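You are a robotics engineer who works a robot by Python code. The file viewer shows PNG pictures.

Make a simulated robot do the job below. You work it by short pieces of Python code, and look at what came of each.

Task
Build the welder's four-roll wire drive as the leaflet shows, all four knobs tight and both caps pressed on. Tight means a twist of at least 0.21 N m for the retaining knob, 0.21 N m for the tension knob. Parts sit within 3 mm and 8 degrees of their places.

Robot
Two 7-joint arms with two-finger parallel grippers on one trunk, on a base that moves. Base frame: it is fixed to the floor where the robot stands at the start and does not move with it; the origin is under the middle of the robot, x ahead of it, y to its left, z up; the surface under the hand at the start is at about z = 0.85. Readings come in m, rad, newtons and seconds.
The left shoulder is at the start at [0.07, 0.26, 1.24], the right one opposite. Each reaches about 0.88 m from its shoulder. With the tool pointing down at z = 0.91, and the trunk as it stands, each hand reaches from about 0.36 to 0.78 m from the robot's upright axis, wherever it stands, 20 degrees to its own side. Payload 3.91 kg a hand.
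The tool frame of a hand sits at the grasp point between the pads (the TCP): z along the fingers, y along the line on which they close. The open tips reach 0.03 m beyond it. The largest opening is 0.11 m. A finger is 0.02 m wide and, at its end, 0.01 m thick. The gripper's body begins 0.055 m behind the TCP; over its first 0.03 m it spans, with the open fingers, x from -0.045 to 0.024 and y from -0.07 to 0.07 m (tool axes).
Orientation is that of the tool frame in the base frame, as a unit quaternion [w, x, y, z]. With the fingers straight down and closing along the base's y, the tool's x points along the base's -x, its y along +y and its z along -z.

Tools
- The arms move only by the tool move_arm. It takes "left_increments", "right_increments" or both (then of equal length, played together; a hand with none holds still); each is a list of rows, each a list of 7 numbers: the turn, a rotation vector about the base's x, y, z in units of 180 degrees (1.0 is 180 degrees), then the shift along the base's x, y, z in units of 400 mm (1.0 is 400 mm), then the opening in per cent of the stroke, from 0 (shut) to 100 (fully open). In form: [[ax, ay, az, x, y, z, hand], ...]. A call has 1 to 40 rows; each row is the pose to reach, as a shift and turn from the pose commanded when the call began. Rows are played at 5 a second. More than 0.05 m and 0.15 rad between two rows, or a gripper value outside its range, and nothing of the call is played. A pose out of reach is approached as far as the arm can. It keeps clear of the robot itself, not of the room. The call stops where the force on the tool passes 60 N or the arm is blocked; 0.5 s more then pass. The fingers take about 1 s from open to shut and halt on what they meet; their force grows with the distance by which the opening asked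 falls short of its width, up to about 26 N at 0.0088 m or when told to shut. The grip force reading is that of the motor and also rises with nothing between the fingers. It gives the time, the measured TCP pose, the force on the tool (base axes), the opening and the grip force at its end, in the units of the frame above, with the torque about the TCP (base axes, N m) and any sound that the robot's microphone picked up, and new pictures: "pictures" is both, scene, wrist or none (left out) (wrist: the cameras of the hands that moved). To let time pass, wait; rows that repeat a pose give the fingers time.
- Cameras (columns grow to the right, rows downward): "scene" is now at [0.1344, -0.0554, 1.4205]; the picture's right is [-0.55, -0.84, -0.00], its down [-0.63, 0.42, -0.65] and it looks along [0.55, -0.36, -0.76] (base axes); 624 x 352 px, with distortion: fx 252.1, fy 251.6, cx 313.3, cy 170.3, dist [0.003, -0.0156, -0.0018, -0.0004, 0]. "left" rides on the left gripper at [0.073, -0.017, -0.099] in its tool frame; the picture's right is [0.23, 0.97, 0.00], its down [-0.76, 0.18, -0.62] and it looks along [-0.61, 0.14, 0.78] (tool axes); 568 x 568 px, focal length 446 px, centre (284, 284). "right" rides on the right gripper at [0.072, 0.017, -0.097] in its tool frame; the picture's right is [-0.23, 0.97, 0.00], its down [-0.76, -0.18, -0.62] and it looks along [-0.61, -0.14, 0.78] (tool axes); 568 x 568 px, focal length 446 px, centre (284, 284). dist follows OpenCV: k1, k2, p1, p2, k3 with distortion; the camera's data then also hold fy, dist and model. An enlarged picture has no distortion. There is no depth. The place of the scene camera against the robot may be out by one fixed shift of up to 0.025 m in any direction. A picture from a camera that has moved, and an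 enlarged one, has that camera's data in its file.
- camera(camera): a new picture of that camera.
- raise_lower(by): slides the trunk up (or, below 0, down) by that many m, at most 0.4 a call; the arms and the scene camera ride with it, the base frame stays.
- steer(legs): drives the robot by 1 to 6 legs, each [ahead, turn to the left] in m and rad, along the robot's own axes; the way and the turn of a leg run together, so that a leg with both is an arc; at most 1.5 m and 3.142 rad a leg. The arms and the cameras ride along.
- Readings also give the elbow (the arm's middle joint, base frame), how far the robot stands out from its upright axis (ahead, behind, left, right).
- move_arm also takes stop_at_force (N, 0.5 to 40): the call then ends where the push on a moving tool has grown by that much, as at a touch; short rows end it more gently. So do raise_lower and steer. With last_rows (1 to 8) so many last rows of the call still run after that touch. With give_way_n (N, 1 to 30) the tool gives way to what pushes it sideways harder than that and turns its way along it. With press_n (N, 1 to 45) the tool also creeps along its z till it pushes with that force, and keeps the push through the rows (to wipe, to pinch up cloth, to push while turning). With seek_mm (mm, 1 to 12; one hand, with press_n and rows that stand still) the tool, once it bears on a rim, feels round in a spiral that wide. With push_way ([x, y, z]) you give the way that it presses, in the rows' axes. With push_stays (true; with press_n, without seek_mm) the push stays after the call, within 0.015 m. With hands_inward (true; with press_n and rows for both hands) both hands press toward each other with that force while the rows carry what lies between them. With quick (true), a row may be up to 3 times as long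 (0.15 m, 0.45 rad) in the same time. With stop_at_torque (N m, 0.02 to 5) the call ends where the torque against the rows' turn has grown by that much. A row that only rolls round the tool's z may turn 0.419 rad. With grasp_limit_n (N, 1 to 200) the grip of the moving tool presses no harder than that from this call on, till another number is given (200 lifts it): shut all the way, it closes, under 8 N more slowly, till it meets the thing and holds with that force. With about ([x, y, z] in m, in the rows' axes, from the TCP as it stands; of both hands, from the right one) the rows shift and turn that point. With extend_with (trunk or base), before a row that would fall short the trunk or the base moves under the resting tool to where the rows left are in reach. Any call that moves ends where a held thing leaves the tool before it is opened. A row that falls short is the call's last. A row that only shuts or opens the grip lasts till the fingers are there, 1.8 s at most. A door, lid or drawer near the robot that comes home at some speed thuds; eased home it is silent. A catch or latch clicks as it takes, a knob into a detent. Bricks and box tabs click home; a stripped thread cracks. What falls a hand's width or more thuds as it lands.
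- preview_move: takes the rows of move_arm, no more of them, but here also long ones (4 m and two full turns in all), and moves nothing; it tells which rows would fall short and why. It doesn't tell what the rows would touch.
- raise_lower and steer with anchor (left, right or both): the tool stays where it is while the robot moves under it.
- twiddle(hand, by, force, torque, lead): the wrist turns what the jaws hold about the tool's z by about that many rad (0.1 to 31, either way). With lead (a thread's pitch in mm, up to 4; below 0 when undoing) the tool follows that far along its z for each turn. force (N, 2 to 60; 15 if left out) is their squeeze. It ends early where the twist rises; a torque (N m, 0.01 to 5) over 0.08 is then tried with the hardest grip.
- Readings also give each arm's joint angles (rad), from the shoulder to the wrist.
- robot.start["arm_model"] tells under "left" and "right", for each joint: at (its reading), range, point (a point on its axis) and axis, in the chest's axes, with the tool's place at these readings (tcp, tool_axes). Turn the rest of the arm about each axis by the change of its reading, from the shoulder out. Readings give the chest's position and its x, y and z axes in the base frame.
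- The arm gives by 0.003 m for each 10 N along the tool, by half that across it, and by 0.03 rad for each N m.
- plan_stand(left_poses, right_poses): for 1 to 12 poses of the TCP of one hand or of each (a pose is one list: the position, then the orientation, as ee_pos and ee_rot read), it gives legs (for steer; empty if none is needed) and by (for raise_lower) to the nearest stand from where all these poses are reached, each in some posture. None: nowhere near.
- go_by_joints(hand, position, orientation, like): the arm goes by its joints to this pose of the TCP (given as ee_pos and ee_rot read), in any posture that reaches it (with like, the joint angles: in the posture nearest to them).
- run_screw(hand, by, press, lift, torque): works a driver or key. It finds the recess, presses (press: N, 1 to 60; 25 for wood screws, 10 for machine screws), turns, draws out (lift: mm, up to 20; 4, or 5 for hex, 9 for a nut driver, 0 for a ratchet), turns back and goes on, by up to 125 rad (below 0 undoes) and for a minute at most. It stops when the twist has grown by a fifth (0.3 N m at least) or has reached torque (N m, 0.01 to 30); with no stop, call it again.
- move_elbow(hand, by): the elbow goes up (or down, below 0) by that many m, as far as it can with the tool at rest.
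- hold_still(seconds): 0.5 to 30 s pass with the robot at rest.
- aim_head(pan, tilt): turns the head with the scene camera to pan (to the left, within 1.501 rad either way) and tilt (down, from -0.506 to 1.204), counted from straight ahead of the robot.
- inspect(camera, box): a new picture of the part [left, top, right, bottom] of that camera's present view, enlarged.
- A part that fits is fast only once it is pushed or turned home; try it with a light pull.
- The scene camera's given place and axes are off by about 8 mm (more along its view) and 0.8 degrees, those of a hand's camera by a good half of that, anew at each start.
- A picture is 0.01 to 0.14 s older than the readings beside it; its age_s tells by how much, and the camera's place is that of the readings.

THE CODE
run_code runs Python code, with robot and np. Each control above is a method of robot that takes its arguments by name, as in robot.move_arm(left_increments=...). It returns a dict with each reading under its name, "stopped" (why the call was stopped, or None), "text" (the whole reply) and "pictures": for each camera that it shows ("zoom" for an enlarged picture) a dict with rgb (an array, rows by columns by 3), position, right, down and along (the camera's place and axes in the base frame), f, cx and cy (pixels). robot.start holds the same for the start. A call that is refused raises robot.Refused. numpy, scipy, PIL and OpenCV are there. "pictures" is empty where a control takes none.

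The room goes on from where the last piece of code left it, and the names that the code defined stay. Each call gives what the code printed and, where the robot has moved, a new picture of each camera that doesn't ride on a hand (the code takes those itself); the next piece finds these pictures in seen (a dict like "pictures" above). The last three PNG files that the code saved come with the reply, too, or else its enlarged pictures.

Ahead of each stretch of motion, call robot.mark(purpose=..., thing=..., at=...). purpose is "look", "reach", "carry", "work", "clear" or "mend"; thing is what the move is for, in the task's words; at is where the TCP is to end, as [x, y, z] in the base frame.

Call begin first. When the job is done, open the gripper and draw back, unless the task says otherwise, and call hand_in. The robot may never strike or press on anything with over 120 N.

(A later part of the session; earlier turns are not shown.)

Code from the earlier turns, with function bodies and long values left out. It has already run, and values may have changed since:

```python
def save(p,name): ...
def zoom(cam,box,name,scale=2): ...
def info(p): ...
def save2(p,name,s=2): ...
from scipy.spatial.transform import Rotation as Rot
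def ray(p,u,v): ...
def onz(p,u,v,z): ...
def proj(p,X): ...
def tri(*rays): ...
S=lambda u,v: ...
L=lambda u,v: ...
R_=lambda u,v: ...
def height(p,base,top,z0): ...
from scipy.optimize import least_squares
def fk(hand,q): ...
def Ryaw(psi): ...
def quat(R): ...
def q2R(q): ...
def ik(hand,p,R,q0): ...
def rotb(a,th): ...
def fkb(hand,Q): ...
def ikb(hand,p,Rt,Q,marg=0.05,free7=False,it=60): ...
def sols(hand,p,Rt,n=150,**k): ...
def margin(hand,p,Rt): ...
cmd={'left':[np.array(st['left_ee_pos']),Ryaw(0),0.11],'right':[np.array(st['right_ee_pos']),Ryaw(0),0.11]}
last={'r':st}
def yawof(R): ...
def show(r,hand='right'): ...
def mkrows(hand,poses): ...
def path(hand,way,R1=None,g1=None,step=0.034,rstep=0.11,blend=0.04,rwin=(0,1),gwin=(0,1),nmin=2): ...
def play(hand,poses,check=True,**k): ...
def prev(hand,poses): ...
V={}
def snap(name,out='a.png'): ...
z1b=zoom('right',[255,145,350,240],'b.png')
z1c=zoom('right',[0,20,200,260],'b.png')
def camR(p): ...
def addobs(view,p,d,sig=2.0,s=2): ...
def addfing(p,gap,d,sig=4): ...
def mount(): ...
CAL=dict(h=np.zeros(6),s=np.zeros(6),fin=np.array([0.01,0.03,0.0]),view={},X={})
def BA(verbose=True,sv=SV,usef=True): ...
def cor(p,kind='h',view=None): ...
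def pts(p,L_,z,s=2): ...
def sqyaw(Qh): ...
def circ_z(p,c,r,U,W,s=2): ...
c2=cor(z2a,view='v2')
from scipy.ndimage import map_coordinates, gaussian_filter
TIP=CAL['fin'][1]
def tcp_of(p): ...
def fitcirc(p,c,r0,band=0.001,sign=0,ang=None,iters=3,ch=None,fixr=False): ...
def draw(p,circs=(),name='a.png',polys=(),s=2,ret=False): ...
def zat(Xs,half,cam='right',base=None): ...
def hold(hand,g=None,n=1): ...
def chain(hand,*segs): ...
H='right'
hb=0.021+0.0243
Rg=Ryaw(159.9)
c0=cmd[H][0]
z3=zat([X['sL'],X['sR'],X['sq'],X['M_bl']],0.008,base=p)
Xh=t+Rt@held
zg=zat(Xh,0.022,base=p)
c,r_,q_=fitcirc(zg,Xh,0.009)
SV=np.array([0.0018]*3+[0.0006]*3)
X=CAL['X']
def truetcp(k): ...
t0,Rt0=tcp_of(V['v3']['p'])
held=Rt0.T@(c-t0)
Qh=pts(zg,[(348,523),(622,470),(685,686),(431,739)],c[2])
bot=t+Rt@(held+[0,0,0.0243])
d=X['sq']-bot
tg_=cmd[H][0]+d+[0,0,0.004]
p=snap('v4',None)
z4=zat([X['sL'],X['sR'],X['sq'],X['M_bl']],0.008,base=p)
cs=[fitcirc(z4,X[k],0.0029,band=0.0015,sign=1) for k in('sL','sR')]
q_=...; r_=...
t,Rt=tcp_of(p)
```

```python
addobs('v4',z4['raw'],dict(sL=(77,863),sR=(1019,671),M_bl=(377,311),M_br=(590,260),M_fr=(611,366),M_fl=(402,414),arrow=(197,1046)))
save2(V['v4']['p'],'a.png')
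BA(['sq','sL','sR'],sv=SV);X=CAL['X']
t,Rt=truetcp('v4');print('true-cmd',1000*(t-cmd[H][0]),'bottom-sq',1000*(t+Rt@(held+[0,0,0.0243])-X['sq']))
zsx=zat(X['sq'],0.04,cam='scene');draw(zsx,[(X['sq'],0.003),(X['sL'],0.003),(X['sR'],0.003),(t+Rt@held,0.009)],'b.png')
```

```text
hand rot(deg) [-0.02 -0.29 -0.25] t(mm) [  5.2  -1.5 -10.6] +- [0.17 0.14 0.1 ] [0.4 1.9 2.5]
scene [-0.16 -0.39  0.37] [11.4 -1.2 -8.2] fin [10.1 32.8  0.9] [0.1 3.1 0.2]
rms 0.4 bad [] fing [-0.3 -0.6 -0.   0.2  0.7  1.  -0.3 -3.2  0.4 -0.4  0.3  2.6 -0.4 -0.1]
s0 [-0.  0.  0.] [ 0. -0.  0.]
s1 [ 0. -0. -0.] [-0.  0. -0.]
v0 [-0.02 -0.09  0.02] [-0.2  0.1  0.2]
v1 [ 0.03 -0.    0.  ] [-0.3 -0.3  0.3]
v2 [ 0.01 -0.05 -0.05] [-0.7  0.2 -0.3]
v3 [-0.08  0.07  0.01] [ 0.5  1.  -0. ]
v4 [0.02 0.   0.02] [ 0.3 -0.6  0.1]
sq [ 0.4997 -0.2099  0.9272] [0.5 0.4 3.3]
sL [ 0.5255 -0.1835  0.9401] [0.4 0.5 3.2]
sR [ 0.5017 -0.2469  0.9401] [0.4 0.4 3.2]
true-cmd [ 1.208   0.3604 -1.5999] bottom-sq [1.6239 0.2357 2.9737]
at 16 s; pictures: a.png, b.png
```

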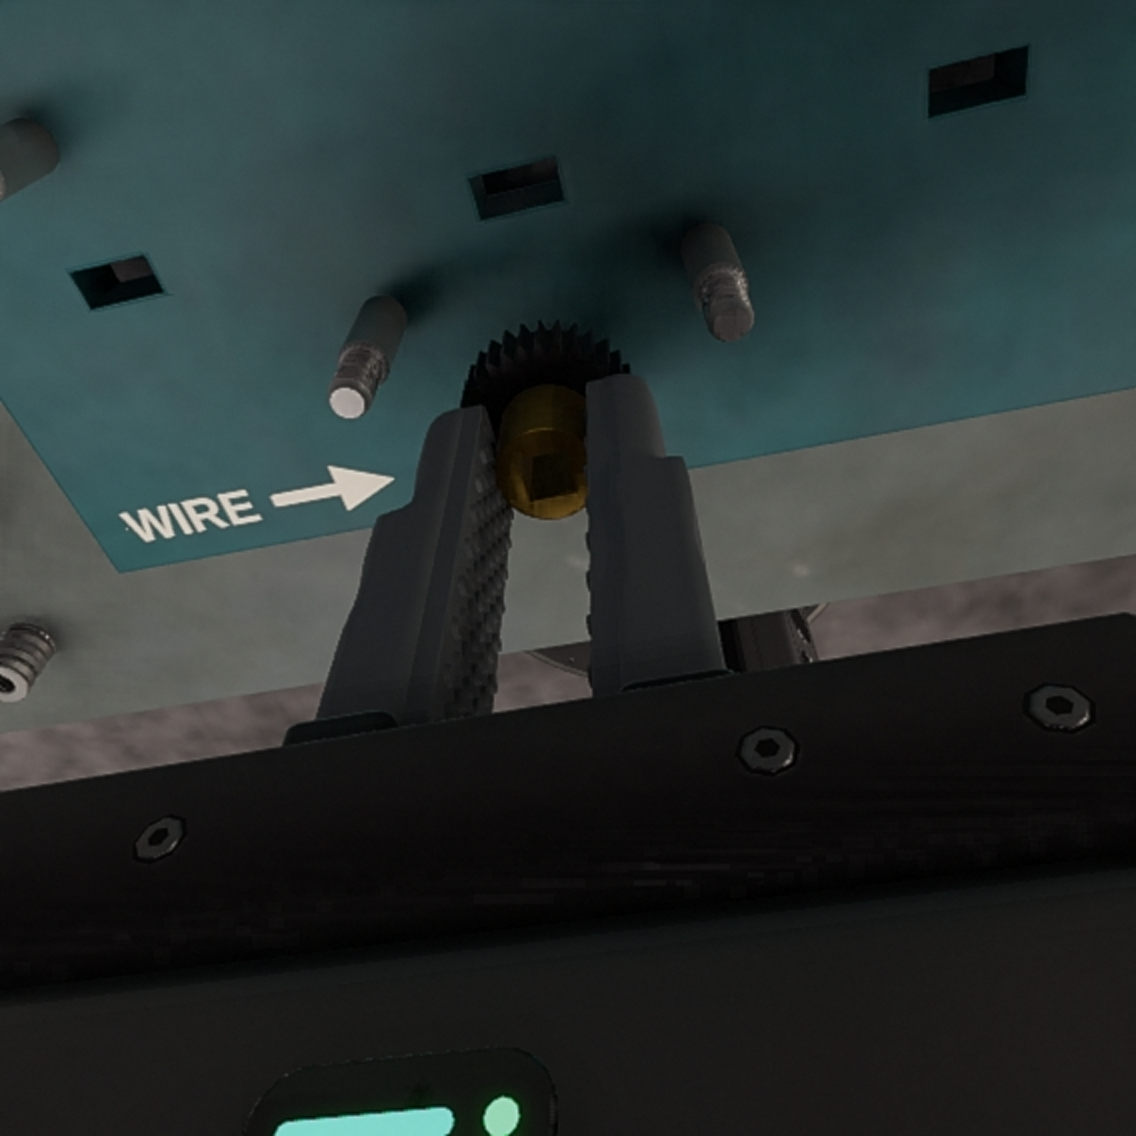

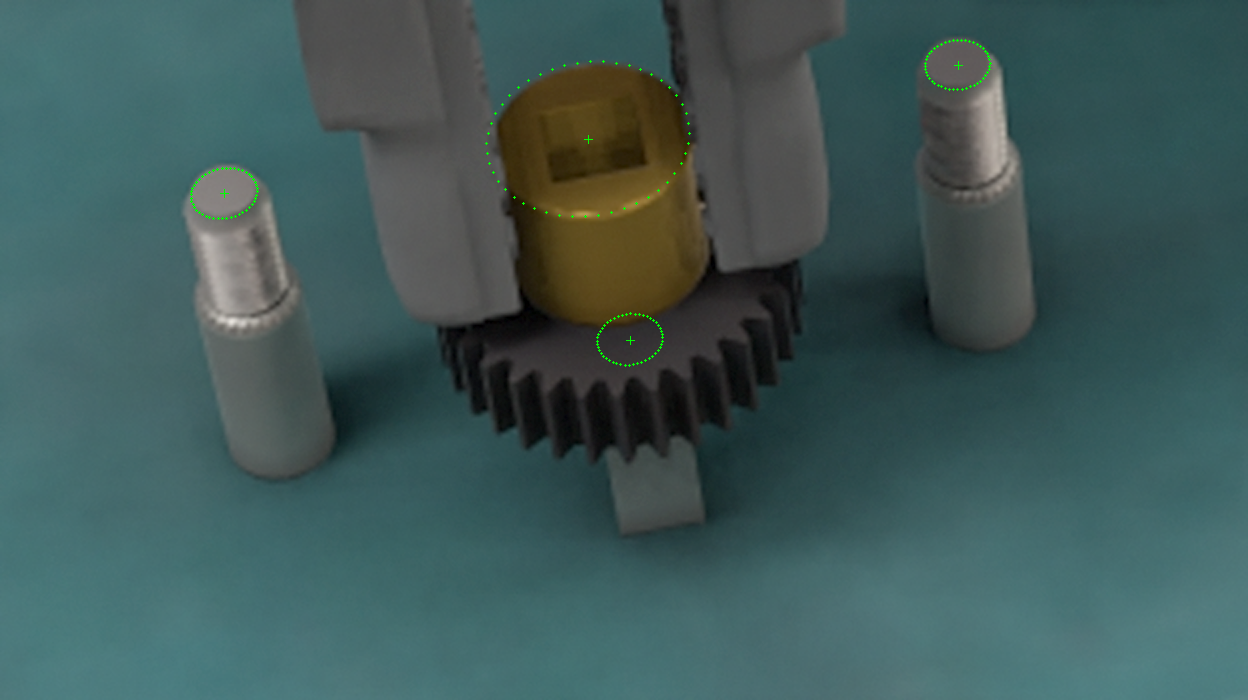

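```python
def insert(dxy,gap,depth,dyaw=0,F=8,extra=0.001,**k):
    c0,Rc,g=cmd[H];R1=Rot.from_euler('z',dyaw,degrees=True).as_matrix()@Rc
    zs=[max(gap-0.002,0.0005)];tot=gap+depth+extra
    while zs[-1]<tot-1e-6:
        z=zs[-1];zs.append(min(tot,z+(0.0016 if z<gap+0.003 else 0.0045 if z<tot-0.008 else 0.002)))
    return play(H,[(c0+np.r_[dxy,-z],R1,g) for z in zs],stop_at_force=F,**k)
r=insert([-0.0015,-0.0003],0.003,0.0243,dyaw=-0.7)
print('bottom z',r['right_ee_pos'][2]-hb,'plate',X['arrow'][2])
zsx=zat(X['sq'],0.04,cam='scene');draw(zsx,[(X['sq'],0.003)],'b.png')
```

```text
t 18.7 stop None | pos [0.4982, -0.2105, 0.9501] d(mm) [ 0.2 -0.1  1.3] yaw 159.2 dR(deg) [ 0.07 -0.25 -0.05] 
   F [4.3, 0.8, 3.3] T [0.01, -0.06, -0.02] gap 0.0165 gf 25.7 q [1.869, 0.449, -2.159, 1.901, -1.058, 0.11, 0.194]
   > right joints allow a turn about the tool's z of: [2.793, -3.316]
bottom z 0.9047999999999999 plate 0.903016238147963
at 19 s; pictures: scene, b.png
```

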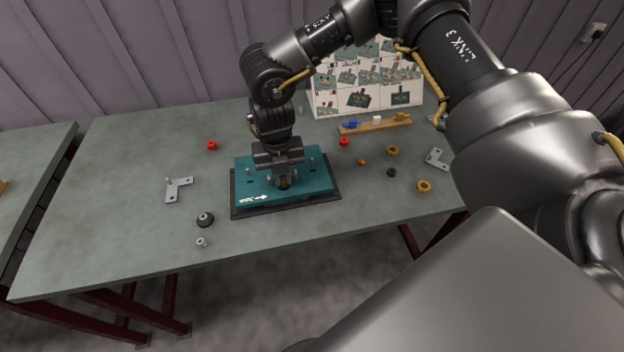

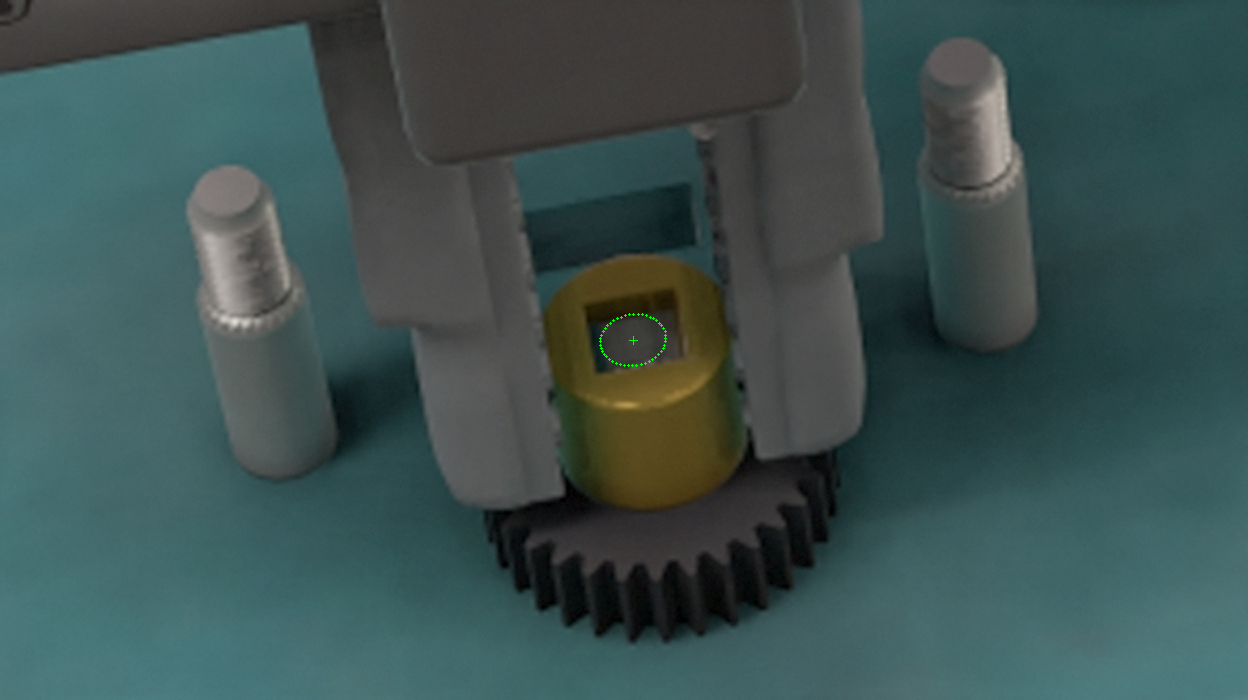

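```python
def release_go(gopen,up,way,psi,g1,thing,nxt,at,**k):
    c0=cmd[H][0].copy()
    robot.mark(purpose='clear',thing=thing,at=[c0[0],c0[1],up])
    r=play(H,hold(H,gopen))
    robot.mark(purpose='reach',thing=nxt,at=list(map(float,at)))
    kw=dict(step=0.036,blend=0.05,rwin=(0.15,0.9),gwin=(0.2,0.5));kw.update(k)
    ps=path(H,[np.r_[c0[:2],up]]+way,R1=Ryaw(psi),g1=g1,**kw)
    if 'every row' not in prev(H,ps)['text']: return None
    return play(H,ps)
g1=np.array([0.5485,-0.003,0.874])
r=release_go(0.027,1.02,[[0.545,-0.02,1.01],[*g1[:2],0.95]],190,0.036,'pinion','gear',[*g1[:2],0.895])
p=snap('v5',None)
z5=zat(g1,0.03,base=p);c,r_,q_=fitcirc(z5,g1,0.005,band=0.003);print(c,r_,q_);draw(z5,[(c,r_)],'a.png')
zsx=zat(X['sq'],0.04,cam='scene');draw(zsx,[(X['sq'],0.003)],'b.png')
```

```text
t 20.1 stop None | pos [0.4984, -0.2104, 0.9502] d(mm) [ 0.4 -0.   1.4] yaw 159.2 dR(deg) [ 0.09 -0.13 -0.05] 
   F [-0.5, 0.1, 0.2] T [0.0, 0.01, -0.02] gap 0.0263 gf 0.1 q [1.869, 0.449, -2.157, 1.897, -1.058, 0.112, 0.192]
   > right joints allow a turn about the tool's z of: [2.793, -3.316]
12 rows; preview: every row is in reach
t 22.9 stop None | pos [0.5464, -0.0031, 0.9489] d(mm) [-2.1 -0.1 -1.1] yaw 190.0 dR(deg) [-0.11 -0.01 -0.02] 
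   F [0.0, -1.1, -0.6] T [-0.02, 0.05, -0.02] gap 0.0357 gf 0.1 q [1.822, -0.106, -2.15, 1.375, -1.016, 0.358, -0.237]
   > right joints allow a turn about the tool's z of: [3.316, -2.967]
cam in tool [ 0.0724  0.0164 -0.098 ] [-0.607  -0.1426  0.7817] [-0.2276  0.9737  0.0008]
[ 0.5477 -0.0028  0.874 ] 0.004723286730658268 0.2111111111111111
at 23 s; pictures: scene, a.png, b.png
```

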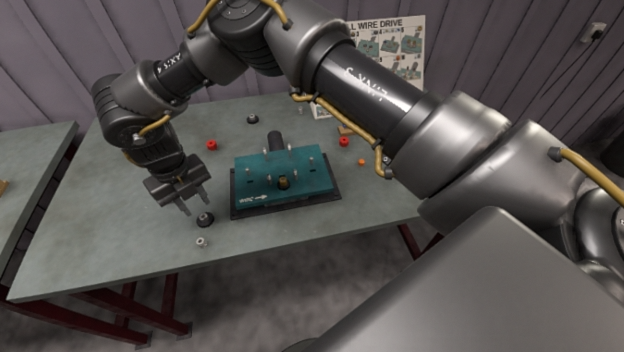

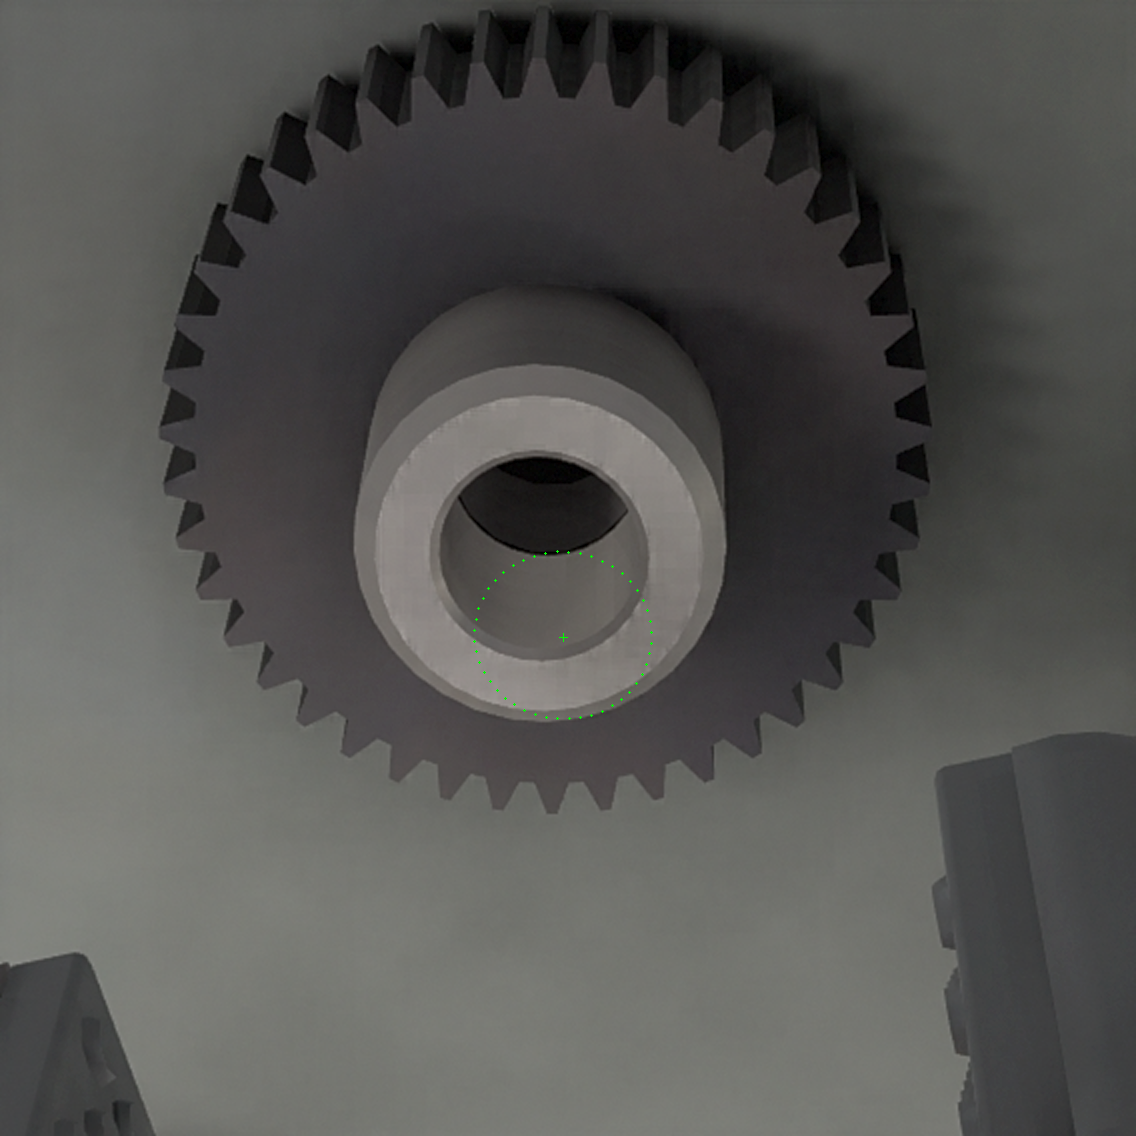

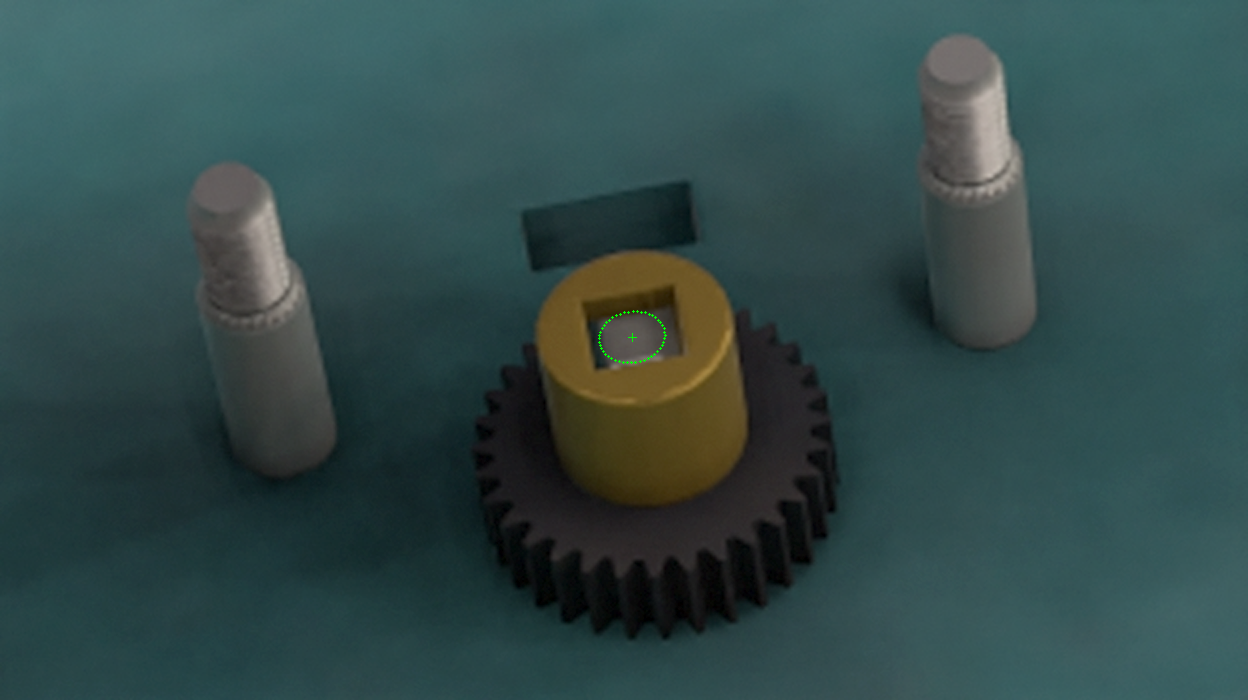

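```python
def circ3(Q):
    s=least_squares(lambda x:np.linalg.norm(Q[:,:2]-x[:2],axis=1)-x[2],np.r_[Q[:,:2].mean(0),0.01],x_scale=1e-3);return np.r_[s.x[:2],Q[0,2]],s.x[2],s.fun*1000
def hgt(p,c,U,W,s=2):
    Xq,e=tri(ray(p,U/s,W/s),(np.array(c,float),np.array([0,0,1.])));return Xq[2],e[0]
Qg=pts(z5,[(553,813),(160,432),(932,428),(543,57),(301,723),(802,724),(226,222)],0.8594);cg,rg_,e=circ3(Qg);print(cg,rg_,e)
print('tip angles',np.degrees(np.arctan2(*(Qg-cg)[:,[1,0]].T)))
zt_,e=hgt(z5,cg,540,557);print('hub top',zt_,e)
c,r_,q_=fitcirc(z5,np.r_[cg[:2],zt_],0.009,band=0.001,sign=1);print(c,r_,q_)
print('bore',fitcirc(z5,np.r_[cg[:2],zt_],0.006,band=0.0006,sign=-1))
def teeth(p,c,r,N=None,ang=(0,360)):
    th=np.radians(np.linspace(*ang,1440,endpoint=False));im=np.asarray(p['rgb']).astype(float).mean(2)
    uv=proj(p,np.array(c)+np.c_[r*np.cos(th),r*np.sin(th),0*th])-0.5;I=map_coordinates(im,[uv[:,1],uv[:,0]],order=1)
    I=(I-gaussian_filter(I,60))*np.hanning(len(I))
    Ns=np.arange(24,56) if N is None else np.array([N]);F=np.array([(I*np.exp(1j*n*th)).sum() for n in Ns]);j=np.abs(F).argmax()
    return int(Ns[j]),float(np.degrees(np.angle(F[j]))/Ns[j]),float(np.abs(F[j])/len(I))
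print(teeth(z5,cg,rg_-0.0012,ang=(120,260)),teeth(z5,cg,rg_-0.0012,ang=(-50,70)))
pc=np.r_[X['sq'][:2],X['arrow'][2]+0.01]
print('pinion',teeth(zsx,pc,0.016,ang=(90,230)))
print('pinion on bench',teeth(c2,np.r_[0.4254,-0.1656,0.8591],0.016,ang=(-80,60)))
print('centre distance',np.linalg.norm((X['sL']-X['sq'])[:2]),np.linalg.norm((X['sR']-X['sq'])[:2]))
```

```text
[ 0.5516 -0.0019  0.8594] 0.02152803268250993 [ 0.0033  0.0042 -0.0605  0.0817  0.0145  0.0269 -0.0701]
tip angles [ 176.9069   82.5442  -88.0035   -3.5078  133.9877 -140.2219   49.1603]
hub top 0.8726454265067425 1.8193632208827725e-05
[ 0.5512 -0.0017  0.8726] 0.009003073276802605 0.5666666666666667
bore (array([ 0.5514, -0.002 ,  0.8726]), np.float64(0.005630559109112945), 0.7777777777777778)
(41, -3.239336916461575, 3.5100926578653495) (42, -2.8276082853778863, 4.688636663152707)
pinion (32, -3.939935326882589, 3.178990079521646)
pinion on bench (32, 5.268338959065048, 3.5926329503275163)
centre distance 0.036929967859250686 0.03707753847660254
at 23 s; pictures: none, as the robot has not moved
```

```python
def grasp(cxy,ztip,p,psi=None,g=0.0,**k):
    t,Rt=tcp_of(p);v=last['r'];t=(t+np.array(v['right_ee_pos']))/2*np.array([0,0,1])+t*np.array([1,1,0])
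    tg_=cmd[H][0]+np.r_[np.array(cxy[:2])-t[:2],ztip+TIP-t[2]]
    return play(H,chain(H,lambda:path(H,[tg_],R1=None if psi is None else Ryaw(psi),step=0.022,rwin=(0,0.7)),lambda:hold(H,g)),**k)
def heldcirc(p,ztop,r0,sign=0,band=0.0012,half=0.025,out='a.png',guess=None,**k):
    t,Rt=tcp_of(p);c0=np.r_[t[:2],ztop] if guess is None else t+Rt@guess
    z=zat(c0,half,base=p);c,r_,q_=fitcirc(z,c0,r0,band=band,sign=sign,**k);h=Rt.T@(c-t)
    print('in tool (mm)',np.round(1000*h,2),'r',round(1000*r_,2),'q',round(q_,2))
    if out: draw(z,[(c,r_)],out)
    return h,c,z
r=grasp([0.5514,-0.0019],0.862,V['v5']['p'])
p=snap('g_g1',None)
held,c,zg=heldcirc(p,0.8726,0.009,sign=1)
hb=held[2]+0.0232
print(teeth(zg,c-[0,0,0.0132],0.0205,42,ang=(-25,45)))
```

```text
t 24.7 stop None | pos [0.5538, -0.002, 0.8959] d(mm) [ 0.5 -0.4 -0.1] yaw 190.0 dR(deg) [ 0.    0.   -0.02] 
   F [-0.2, -0.8, 1.4] T [0.01, 0.02, 0.0] gap 0.0194 gf 25.4 q [1.716, -0.138, -2.203, 1.281, -0.976, 0.314, -0.278]
   > right joints allow a turn about the tool's z of: [3.491, -2.967]
cam in tool [ 0.073   0.0162 -0.0976] [-0.6066 -0.1418  0.7822] [-0.2263  0.974   0.0011]
in tool (mm) [ 0.01  0.67 22.86] r 8.79 q 0.63
(42, -3.056363744015179, 3.0310071958816738)
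at 25 s; pictures: scene, a.png
```

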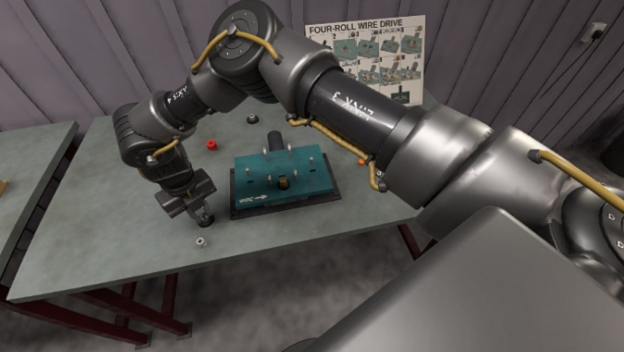

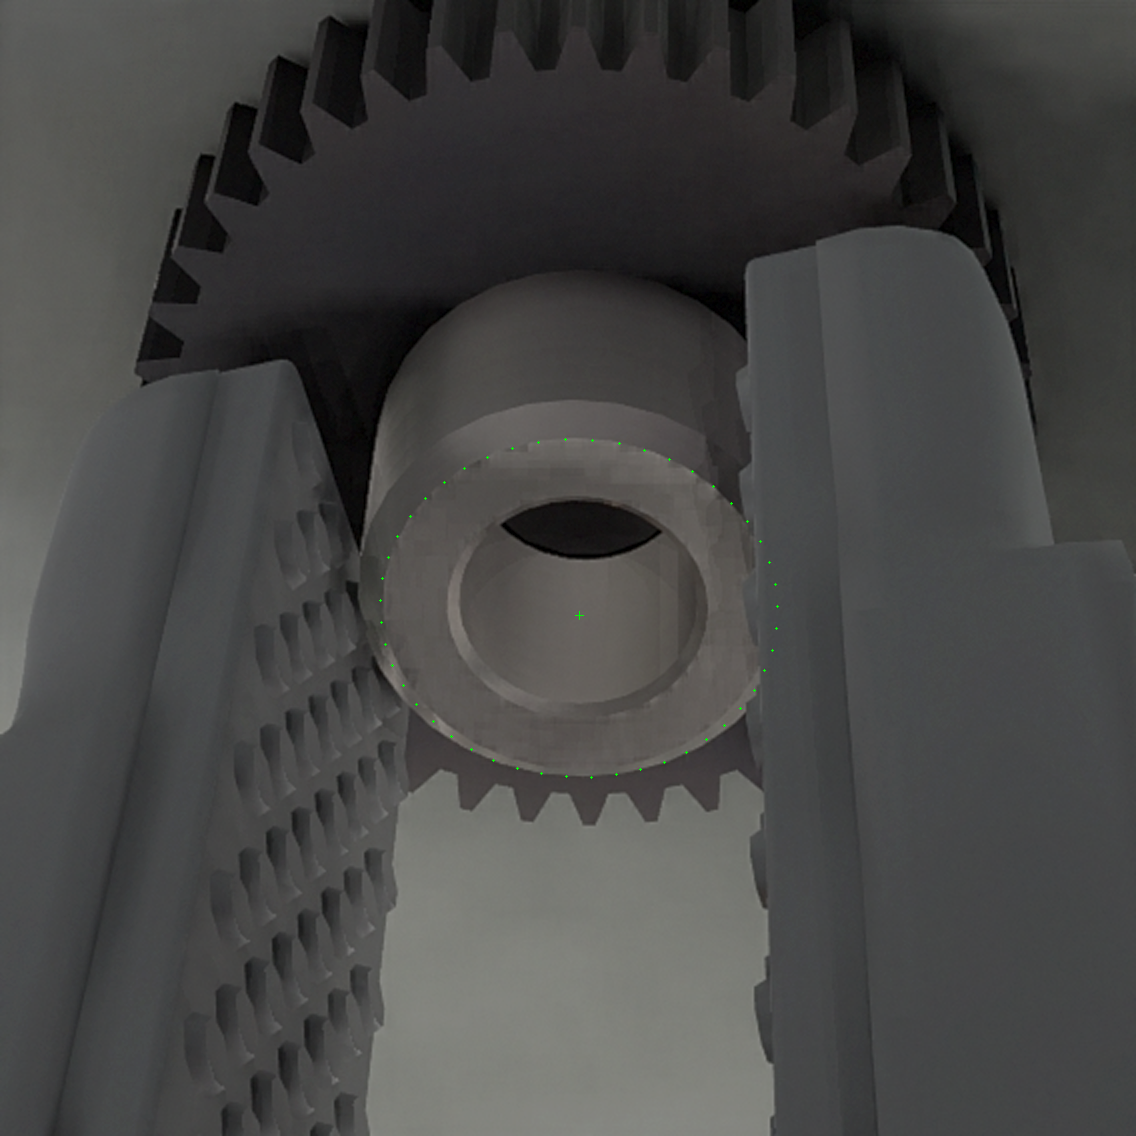

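```python
X=CAL['X'];ZPL=X['arrow'][2]
e=(X['cFL']-X['cFR'])+2*(X['sL']-X['sR'])+(X['L_bl']+X['L_fl']-X['R_br']-X['R_fr']);EV=e/np.linalg.norm(e);EU=np.array([EV[1],-EV[0],0]);PSI=np.degrees(np.arctan2(EU[1],EU[0]))
O_=np.mean([X[k] for k in('M_bl','M_br','M_fr','M_fl')],0)
def uv(P_): P_=np.array(P_)-O_;return np.round(1000*np.array([P_@EU,P_@EV,P_[2]]),2)
def W(u,v,w=0): return O_+(u*EU+v*EV+np.array([0,0,w]))/1000
print(PSI,O_)
for k in X:
    if not k.startswith(('armA','cap','knob','red','roll','spring','gear')): print(k,uv(X[k]),end='; ')
c1=cor(z1c,view='v1');ARW=pts(c1,[(881,598),(1013,580),(1005,541),(1134,579),(1031,646),(1021,607),(888,626)],ZPL);print([uv(a) for a in ARW])
```

```text
-20.549061267246838 [ 0.5312 -0.2219  0.903 ]
L_bl [ 4.2  92.81  0.  ]; L_br [ 3.99 76.04  0.  ]; L_fl [-4.1  92.75  0.  ]; L_fr [-4.08 76.01  0.  ]; M_bl [3.97 8.41 0.  ]; M_br [ 3.99 -8.52  0.  ]; M_fl [-4.01  8.53  0.  ]; M_fr [-3.95 -8.42  0.  ]; R_bl [  3.44 -75.99   0.  ]; R_br [  3.63 -92.67   0.  ]; R_fl [ -3.83 -76.12   0.  ]; R_fr [ -3.68 -92.96   0.  ]; arr_a [-55.26  75.63   0.  ]; arr_b [-58.65  75.65   0.  ]; arr_c [-63.49  58.85   0.  ]; arrow [-57.03  44.66   0.  ]; boltR [ -59.73 -137.55  -41.35]; cBR [  99.3  -124.19    0.  ]; cFL [-69.27 124.02   0.  ]; cFR [ -69.17 -124.16    0.  ]; pL [27.08 86.44 21.55]; pR [ 27.27 -86.63  21.55]; pinion [-118.57   15.37  -28.62]; sL [-18.87  33.98  37.09]; sR [-18.85 -33.82  37.09]; sq [-33.7    0.16  24.19]; tL [69.97 34.   44.88]; tR [ 69.97 -34.13  44.88]; [array([-55.16,  75.72,   0.  ]), array([-55.08,  59.13,   0.  ]), array([-50.27,  58.99,   0.  ]), array([-56.9 ,  44.48,   0.  ]), array([-63.57,  58.84,   0.  ]), array([-58.52,  58.94,   0.  ]), array([-58.73,  75.81,   0.  ])]
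at 25 s; pictures: none, as the robot has not moved
```

```python
def polysegs(Pl,kind,skip=()):
    Pl=np.array(Pl);A=0.5*np.sum(Pl[:,0]*np.roll(Pl[:,1],-1)-np.roll(Pl[:,0],-1)*Pl[:,1]);out=[]
    for i in range(len(Pl)):
        if i in skip: continue
        a,b=Pl[i],Pl[(i+1)%len(Pl)];d=(b-a)/np.linalg.norm(b-a);n=np.sign(A)*np.array([d[1],-d[0],0]);out.append(dict(a=a,b=b,n=n,kind=kind,off=0.0))
    return out
SEG=polysegs([W(-69.2,124.05),W(-69.2,-124.15),W(99.3,-124.15),W(99.3,124.05)],'plate')+polysegs(ARW,'arrow')
for nm,vv in(('sM',0),('sLt',84.4),('sRt',-84.4)): SEG+=polysegs([W(-3.95,vv-8.45),W(3.95,vv-8.45),W(3.95,vv+8.45),W(-3.95,vv+8.45)],nm)
HIDE=set()
def chans(p):
    im=gaussian_filter(np.asarray(p['rgb']).astype(float),(0.7,0.7,0));s=im.sum(2)+15
    return dict(plate=(im[...,1]+im[...,2]-2*im[...,0])/s,lum=np.log(s))
def edges(p,C,shift,band):
    Hh,Ww=p['rgb'].shape[:2];out=[];cam=np.array(p['position'])
    for si,s in enumerate(SEG):
        if s['kind'] in HIDE: continue
        Ln=np.linalg.norm(s['b']-s['a']);n=max(2,int(Ln/(0.003 if s['kind']=='plate' else 0.001)));tt=np.linspace(0.0012/Ln,1-0.0012/Ln,n)
        Pm=s['a']+(s['b']-s['a'])*tt[:,None]+s['n']*s['off'];far=((Pm-cam)@s['n'])>0
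        if s['kind']=='plate': Pm=Pm[far]
        if len(Pm)==0: continue
        ds=np.linspace(-band,band,41);Pw=(Pm+shift)[:,None]+s['n']*ds[None,:,None]
        if ((Pw.reshape(-1,3)-cam)@p['along']).min()<0.02: continue
        q=proj(p,Pw.reshape(-1,3))-0.5;ok=((q[:,0]>1)&(q[:,0]<Ww-2)&(q[:,1]>1)&(q[:,1]<Hh-2)).reshape(len(Pm),-1).all(1)
        I=map_coordinates(C['plate' if s['kind']=='plate' else 'lum'],[q[:,1],q[:,0]],order=3 if False else 1,mode='nearest').reshape(len(Pm),-1)
        G=np.gradient(gaussian_filter(I,(0,1.0)),axis=1)*(1 if s['kind'][0]=='s' else -1)
        T=map_coordinates(C['plate'],[q[:,1],q[:,0]],order=1,mode='nearest').reshape(len(Pm),-1)
        for i in np.where(ok)[0]:
            j=G[i].argmax()
            if j<3 or j>37: continue
            if s['kind']=='plate':
                if not(I[i,:4].mean()>0.2 and I[i,-4:].mean()<I[i,:4].mean()-0.1 and I[i,-4:].mean()>0.0): continue
            elif T[i,-4:].mean()<0.15 or abs(I[i,0]-I[i,-1])<0.15: continue
            w=np.clip(G[i]-0.6*G[i,j],0,None);w[np.abs(np.arange(41)-j)>6]=0
            out.append((si,Pm[i],ray(p,*proj(p,Pm[i]+shift+s['n']*(w@ds/w.sum()))[0])[1],s['n']))
    return out
def locate(praw,kind='h',verbose=True,out=None):
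    """returns D(6): turn about the camera and shift that put the (mount-corrected) camera right against the plate"""
    p0=cor(praw,kind);C=chans(p0);x=np.zeros(6)
    def app(p,x):
        q=dict(p);q['position']=np.array(p['position'])+x[3:];q['right'],q['down'],q['along']=(Rot.from_rotvec(x[:3]).as_matrix()@camR(p)).T;return q
    for band in(0.003,0.0016,0.0012):
        p1=app(p0,x);E=edges(p1,C,np.zeros(3),band)
        if len(E)<8: print('few edges',len(E));return None
        Pm=np.array([e[1] for e in E]);Dd=Rot.from_rotvec(-x[:3]).apply(np.array([e[2] for e in E]));N=np.array([e[3] for e in E]);si=np.array([e[0] for e in E])
        cnt=np.bincount(si)[si];sg=0.00008*np.sqrt(np.maximum(cnt/4,1))*np.array([2 if SEG[i]['kind'][0]=='s' else 1 for i in si])
        def res(x):
            d=Rot.from_rotvec(x[:3]).apply(Dd);o=p0['position']+x[3:];Q=o+d*((Pm[:,2]-o[2])/d[:,2])[:,None];return ((Q-Pm)*N).sum(1)
        def f(x):
            r=res(x);r=np.sign(r)*np.sqrt(np.log1p((r/0.00025)**2))*0.00025
            return np.r_[r/sg,x/([0.0012]*3+[0.0008]*3)]
        s=least_squares(f,x,x_scale=1e-3);x=s.x
    r=res(x);sd=np.sqrt(np.diag(np.linalg.inv(s.jac.T@s.jac)))
    if verbose: print('locate rot',np.degrees(x[:3]).round(2),'shift',(1000*x[3:]).round(2),'sd',(1000*sd[3:]).round(2),'n',len(E),'med|r|',round(1000*np.median(np.abs(r)),2),sorted({SEG[i]['kind']+(str(i) if i<4 else '') for i in si}))
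    q=app(p0,x);t,Rt=tcp_of(praw);D=Rot.from_rotvec(x[:3]).as_matrix()
    L_=dict(x=x,cam=q,t=q['position']+D@(t-p0['position']),R=D@Rt,fix=lambda z:app(z,x),res={int(i):float(np.median(r[si==i])) for i in set(si)})
    if out: draw(q,[],out,polys=[[s['a'],s['b']] for s in SEG if s['kind'] not in HIDE],s=1)
    return L_
for k in('v1','v3','v4'):
    L_=locate(V[k]['p']);t,Rt=truetcp(k);print(k,'tcp diff',1000*(L_['t']-t),{i:round(1000*v,2) for i,v in L_['res'].items()})
```

```text
locate rot [-0.07  0.01  0.03] shift [ 0.14  0.72 -1.72] sd [0.28 0.26 0.2 ] n 208 med|r| 0.16 ['arrow', 'plate0', 'plate3', 'sLt', 'sM']
v1 tcp diff [-0.16    0.3293 -1.3136] {0: 0.1, 3: 0.11, 4: 0.24, 5: 0.0, 6: 0.3, 7: 0.08, 8: 0.05, 9: -0.01, 10: -0.04, 11: -0.19, 12: -0.18, 13: -0.2, 14: 0.19, 15: -0.36, 16: -0.45, 17: -0.51, 18: -0.07}
locate rot [ 0.06 -0.08  0.03] shift [-1.69 -0.29  0.19] sd [0.21 0.17 0.14] n 261 med|r| 0.14 ['arrow', 'plate0', 'plate3', 'sLt', 'sM', 'sRt']
v3 tcp diff [-0.4329 -0.1845 -0.6478] {0: 0.07, 3: -0.17, 4: 0.11, 5: 0.03, 6: 0.22, 7: 0.17, 8: 0.21, 9: 0.13, 10: 0.19, 11: -0.03, 12: 0.03, 13: -0.26, 14: -0.1, 15: -0.07, 16: -0.11, 17: -0.35, 18: -0.28, 19: -0.19, 20: -0.09, 21: -0.29, 22: -0.15}
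locate rot [-0.05 -0.1  -0.03] shift [-0.32 -0.66 -0.52] sd [0.18 0.15 0.13] n 247 med|r| 0.13 ['arrow', 'plate0', 'plate3', 'sLt', 'sM', 'sRt']
v4 tcp diff [-0.2958 -0.1761 -0.2378] {0: -0.0, 3: -0.21, 4: 0.1, 5: 0.02, 6: 0.2, 7: 0.22, 8: 0.22, 9: 0.17, 10: 0.12, 11: -0.0, 12: -0.07, 13: -0.26, 14: -0.07, 15: 0.02, 16: -0.17, 17: -0.49, 18: -0.23, 19: -0.19, 20: -0.08, 21: -0.2, 22: -0.14}
at 25 s; pictures: none, as the robot has not moved
```

```python
acc={}
for k in('v1','v3','v4'):
    q=cor(V[k]['p'],view=k);E=edges(q,chans(q),np.zeros(3),0.0012)
    for si,Pm,d,n in E:
        o=q['position'];Q=o+d*(Pm[2]-o[2])/d[2];acc.setdefault(si,[]).append((Q-Pm)@n)
for si,v_ in acc.items():
    if len(v_)>4: SEG[si]['off']+=np.median(v_)
print({i:round(1000*s['off'],2) for i,s in enumerate(SEG)})
for k in('v1','v3','v4'):
    L_=locate(V[k]['p']);t,Rt=truetcp(k);print(k,'tcp diff',1000*(L_['t']-t))
PIN=dict(sL=W(-18.86,33.9,37.1),sR=W(-18.86,-33.9,37.1),sq=W(-33.7,0.05,24.2),pL=W(27.15,86.5,21.6),pR=W(27.15,-86.55,21.6))
def carry(to,ztop,hb,psi,thing,zfinal,gap=0.005,up=None,via=(),heldxy=None,**k):
    Rg=Ryaw(psi);h=np.r_[(held if heldxy is None else heldxy)[:2],0]
    tg_=np.r_[np.array(to[:2])-(Rg@h)[:2],ztop+gap+hb]
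    robot.mark(purpose='carry',thing=thing,at=[float(tg_[0]),float(tg_[1]),float(zfinal+hb)])
    c0=cmd[H][0];up=tg_[2]+0.035 if up is None else up
    kw=dict(step=0.036,blend=0.045,rwin=(0.12,0.85));kw.update(k)
    ps=path(H,[np.r_[c0[:2],up],*via,np.r_[tg_[:2],up],tg_],R1=Rg,**kw);ps+=[ps[-1]]
    if 'every row' not in prev(H,ps)['text']: return None
    return play(H,ps)
def meshyaw(pin,phig,phip):
    a=np.degrees(np.arctan2(*(PIN[pin]-PIN['sq'])[[1,0]]));fr=((a-phip)/11.25)%1
    want=a+180-(0.5-fr)*360/42;return (want-phig+180/42)%(360/42)-180/42
dy=meshyaw('sL',-3.0,-4.1);print('turn',dy)
r=carry(PIN['sL'],PIN['sL'][2],hb,190+dy,'gear',ZPL,gap=0.006,heldxy=np.array([0,0.0003]))
p=snap('v6',None);L_=locate(p,out='b.png')
held,c,zg=heldcirc(p,0,0.009,sign=1,guess=held)
def offs(L_,held,hb,to):
    bot=L_['t']+L_['R']@np.r_[held[:2],hb];d=np.array(to)-bot;print('target - part foot (mm)',np.round(1000*d,2),' true-cmd',np.round(1000*(L_['t']-cmd[H][0]),1));return d
d=offs(L_,held,hb,PIN['sL'])
```

```text
{0: np.float64(0.3), 1: np.float64(0.18), 2: 0.0, 3: np.float64(0.26), 4: np.float64(0.01), 5: np.float64(0.38), 6: np.float64(0.03), 7: np.float64(0.18), 8: 0.0, 9: np.float64(0.23), 10: np.float64(0.42), 11: np.float64(-0.13), 12: np.float64(0.0), 13: np.float64(-0.08), 14: np.float64(-0.04), 15: np.float64(-0.46), 16: np.float64(-0.21), 17: np.float64(-0.08), 18: np.float64(-0.24), 19: np.float64(-0.19), 20: np.float64(-0.07), 21: np.float64(-0.22), 22: np.float64(-0.12)}
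locate rot [-0.03  0.05  0.01] shift [ 0.54  0.5  -0.69] sd [0.28 0.24 0.19] n 217 med|r| 0.11 ['arrow', 'plate0', 'plate3', 'sLt', 'sM']
v1 tcp diff [ 0.1717  0.1931 -0.2021]
locate rot [0.02 0.02 0.04] shift [-1.2  -0.01  0.53] sd [0.2  0.17 0.11] n 262 med|r| 0.06 ['arrow', 'plate0', 'plate3', 'sLt', 'sM', 'sRt']
v3 tcp diff [-0.132   0.0147 -0.2263]
locate rot [-0.02 -0.05 -0.03] shift [-0.   -0.69 -0.22] sd [0.17 0.13 0.11] n 248 med|r| 0.06 ['arrow', 'plate0', 'plate3', 'sLt', 'sM', 'sRt']
v4 tcp diff [-0.0725 -0.1431  0.1517]
turn -3.2195973793298966
13 rows; preview: every row is in reach
t 27.6 stop None | pos [0.5265, -0.185, 0.9923] d(mm) [ 1.1 -1.8  0.1] yaw 186.8 dR(deg) [ 0.24 -0.1  -0.01] 
   F [0.4, -0.2, -0.8] T [-0.01, 0.01, 0.01] gap 0.0194 gf 26.5 q [1.963, 0.354, -2.173, 1.796, -1.045, 0.26, -0.29]
   > right joints allow a turn about the tool's z of: [3.316, -2.793]
cam in tool [ 0.0715  0.0142 -0.0974] [-0.6094 -0.1403  0.7805] [-0.228   0.9736 -0.0032]
locate rot [ 0.02 -0.05 -0.02] shift [ 0.85  0.14 -0.08] sd [0.16 0.15 0.12] n 225 med|r| 0.1 ['arrow', 'plate0', 'plate1', 'plate3', 'sLt', 'sM', 'sRt']
in tool (mm) [ 0.15  0.51 22.86] r 8.61 q 0.76
target - part foot (mm) [-0.96  0.35 -5.6 ]  true-cmd [ 0.8 -0.2 -0.4]
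at 28 s; pictures: scene, b.png, a.png
```

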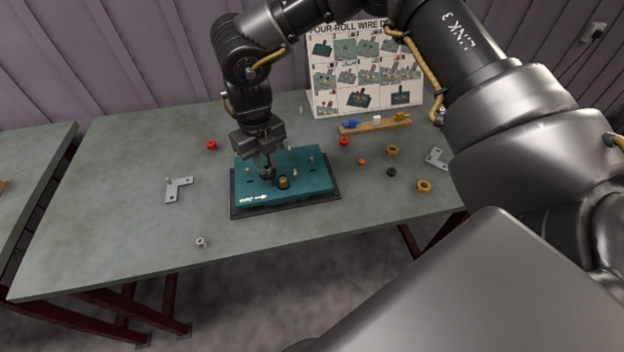

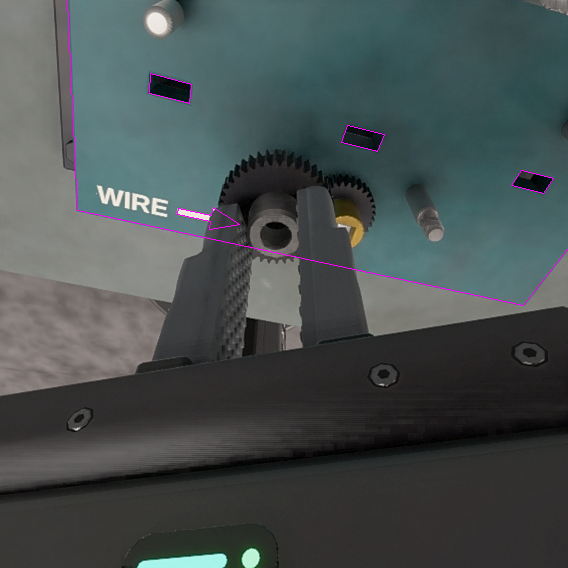

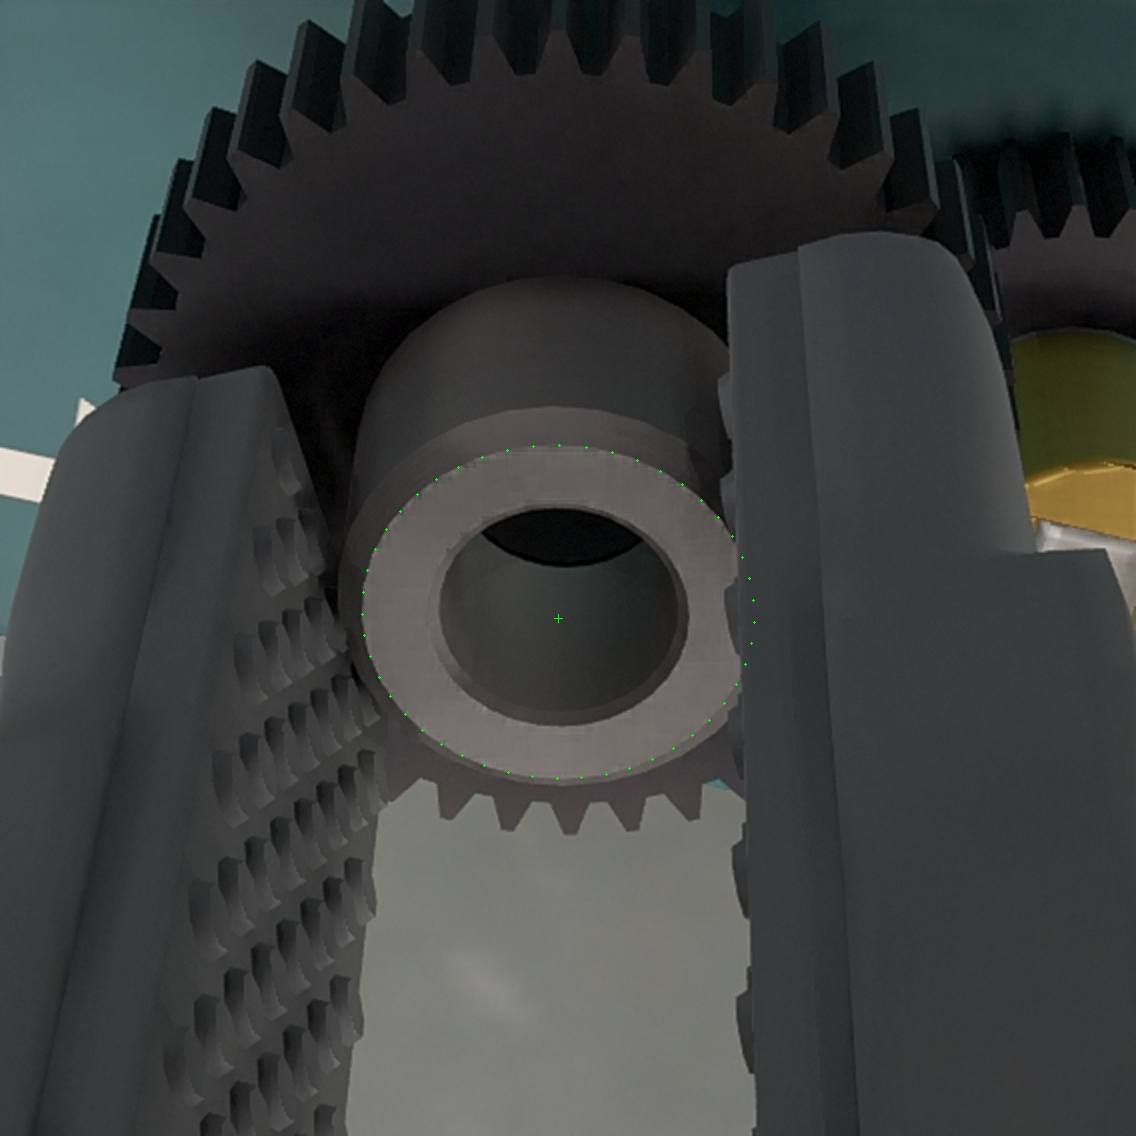

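```python
zq=L_['fix'](zat(PIN['sq']-[0,0,0.014],0.02,base=p));php=teeth(zq,PIN['sq']-[0,0,0.0142],0.0158,32,ang=(-100,0));print('pinion',php)
zg2=L_['fix'](zg);cgear=L_['t']+L_['R']@(held+[0,0,0.0132]);phg=teeth(zg2,cgear,0.0205,42,ang=(-30,40));print('gear',phg,teeth(zg2,cgear,0.0208,42,ang=(155,200)))
dy=meshyaw('sL',phg[1],php[1]);print(dy)
def insert(dxy,gap,depth,dyaw=0,F=8,extra=0.001,mid=0.0045,**k):
    c0,Rc,g=cmd[H];R1=Rot.from_euler('z',dyaw,degrees=True).as_matrix()@Rc
    zs=[max(gap-0.002,0.0005)];tot=gap+depth+extra
    while zs[-1]<tot-1e-6:
        z=zs[-1];zs.append(min(tot,z+(0.0016 if z<gap+0.002 else mid if z<tot-0.006 else 0.002)))
    return play(H,[(c0+np.r_[dxy[:2],-z],R1,g) for z in zs],stop_at_force=F,**k)
if abs(dy)<1.5:
    r=insert(d*0.8,-d[2],0.0371,dyaw=dy,mid=0.003)
    p=snap('v7',None);L_=locate(p);offs(L_,held,hb,W(-18.86,33.9,0))
    zsx=zat(X['sq'],0.05,cam='scene');draw(zsx,[],'b.png')
```

```text
pinion (32, 4.90326146973068, 3.6759129856277)
gear (42, 2.2694356754479066, 2.3461297512547525) (42, -2.058032290058742, 3.4398937823127382)
1.7941963016178617
at 28 s; pictures: 090_zoom.png
```

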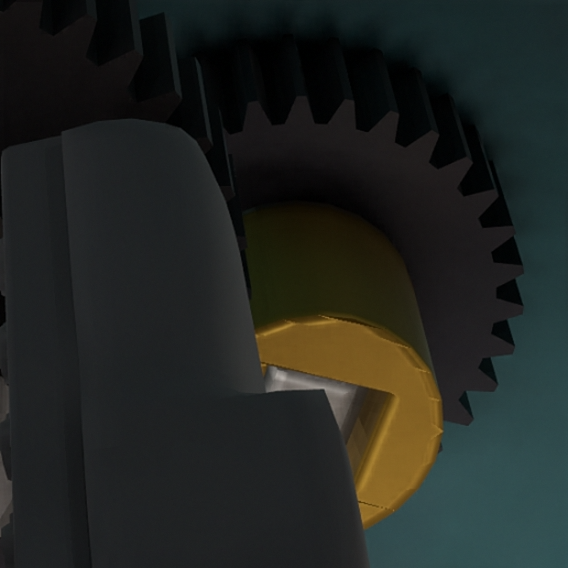

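```python
for w in(10,11):
    Qp=pts(zq,[(254,101),(301,96),(348,100),(393,113),(433,134),(468,163),(495,198),(521,313),(512,352),(496,388),(470,423)],ZPL+w/1000,s=1);cp,rp,e=circ3(Qp);print(uv(cp),rp,e.round(2))
    a=np.degrees(np.arctan2(*(Qp-cp)[:,[1,0]].T));print(((a+5.6)%11.25-5.6).round(1))
```

```text
[-34.37   0.17  10.  ] 0.016991280750772532 [-0.06  0.03  0.06  0.04 -0.01 -0.04 -0.06  0.03  0.03  0.04 -0.05]
[ 4.2  4.8  5.2  5.4  5.6  5.3  4.9 -5.2 -4.7 -3.9 -4. ]
[-33.84   0.44  11.  ] 0.016898968985475722 [-0.06  0.03  0.06  0.04 -0.01 -0.04 -0.06  0.03  0.03  0.04 -0.05]
[ 4.2  4.8  5.2  5.4  5.6  5.3  4.9 -5.2 -4.7 -3.9 -4. ]
at 28 s; pictures: none, as the robot has not moved
```

```python
Qb=pts(cor(z1b,view='v1'),[(540,361),(596,366),(649,381),(697,406),(738,438),(771,478),(795,522),(806,568),(808,616),(799,664),(781,709),(755,750),(719,785),(677,814)]+[(486,365),(434,380),(385,405),(343,439),(308,477),(283,521),(268,568),(265,617),(271,664),(286,709),(311,749),(343,784),(382,812)],0.8591);cb,rb,e=circ3(Qb);print(cb,rb,e.round(2))
a=np.sort(np.degrees(np.arctan2(*(Qb-cb)[:,[1,0]].T)));print(np.diff(a).round(1),360/np.polyfit(np.arange(len(a)),a,1)[0])
Qp=pts(zq,[(254,101),(301,96),(348,100),(393,113),(433,134),(468,163),(495,198),(521,313),(512,352),(496,388),(470,423)],ZPL+0.011,s=1);cp,rp,e=circ3(Qp);a=np.degrees(np.arctan2(*(Qp-cp)[:,[1,0]].T));print(a.round(1))
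for N in(32,33,34): print(N,((a+180/N)%(360/N)-180/N).round(1),teeth(zsx,pc,0.016,N,ang=(90,230)))
```

```text
[ 0.4259 -0.166   0.8591] 0.016656007336992195 [-0.03 -0.03 -0.02 -0.03  0.01  0.01  0.1   0.03  0.02 -0.03 -0.02  0.03 -0.05 -0.06  0.04  0.03 -0.01 -0.09  0.    0.02  0.04 -0.03 -0.02  0.05  0.02  0.03
 -0.01]
[11.4 11.3 11.1 11.2 11.3 11.2 10.9 11.3 11.5 11.3 11.5 11.5 11.6 11.1 11.1 11.4 11.5 11.2 11.3 11.2 11.4 11.1 11.1 10.9 10.9 10.9] 31.92539324891514
[   4.2   -6.5  -17.3  -28.3  -39.4  -50.9  -62.6  -95.2 -106.  -116.4 -127.7]
32 [ 4.2  4.8  5.2  5.4  5.6  5.3  4.9 -5.2 -4.7 -3.9 -4. ] (32, -3.939935326882589, 3.178990079521646)
33 [4.2 4.4 4.5 4.4 4.3 3.6 2.9 3.  3.1 3.6 3.2] (33, 1.0507767332355065, 3.154597220695606)
34 [ 4.2  4.1  3.9  3.4  3.   2.   1.   0.1 -0.1  0.  -0.7] (34, -4.81331547478684, 2.5910438973844525)
at 28 s; pictures: none, as the robot has not moved
```

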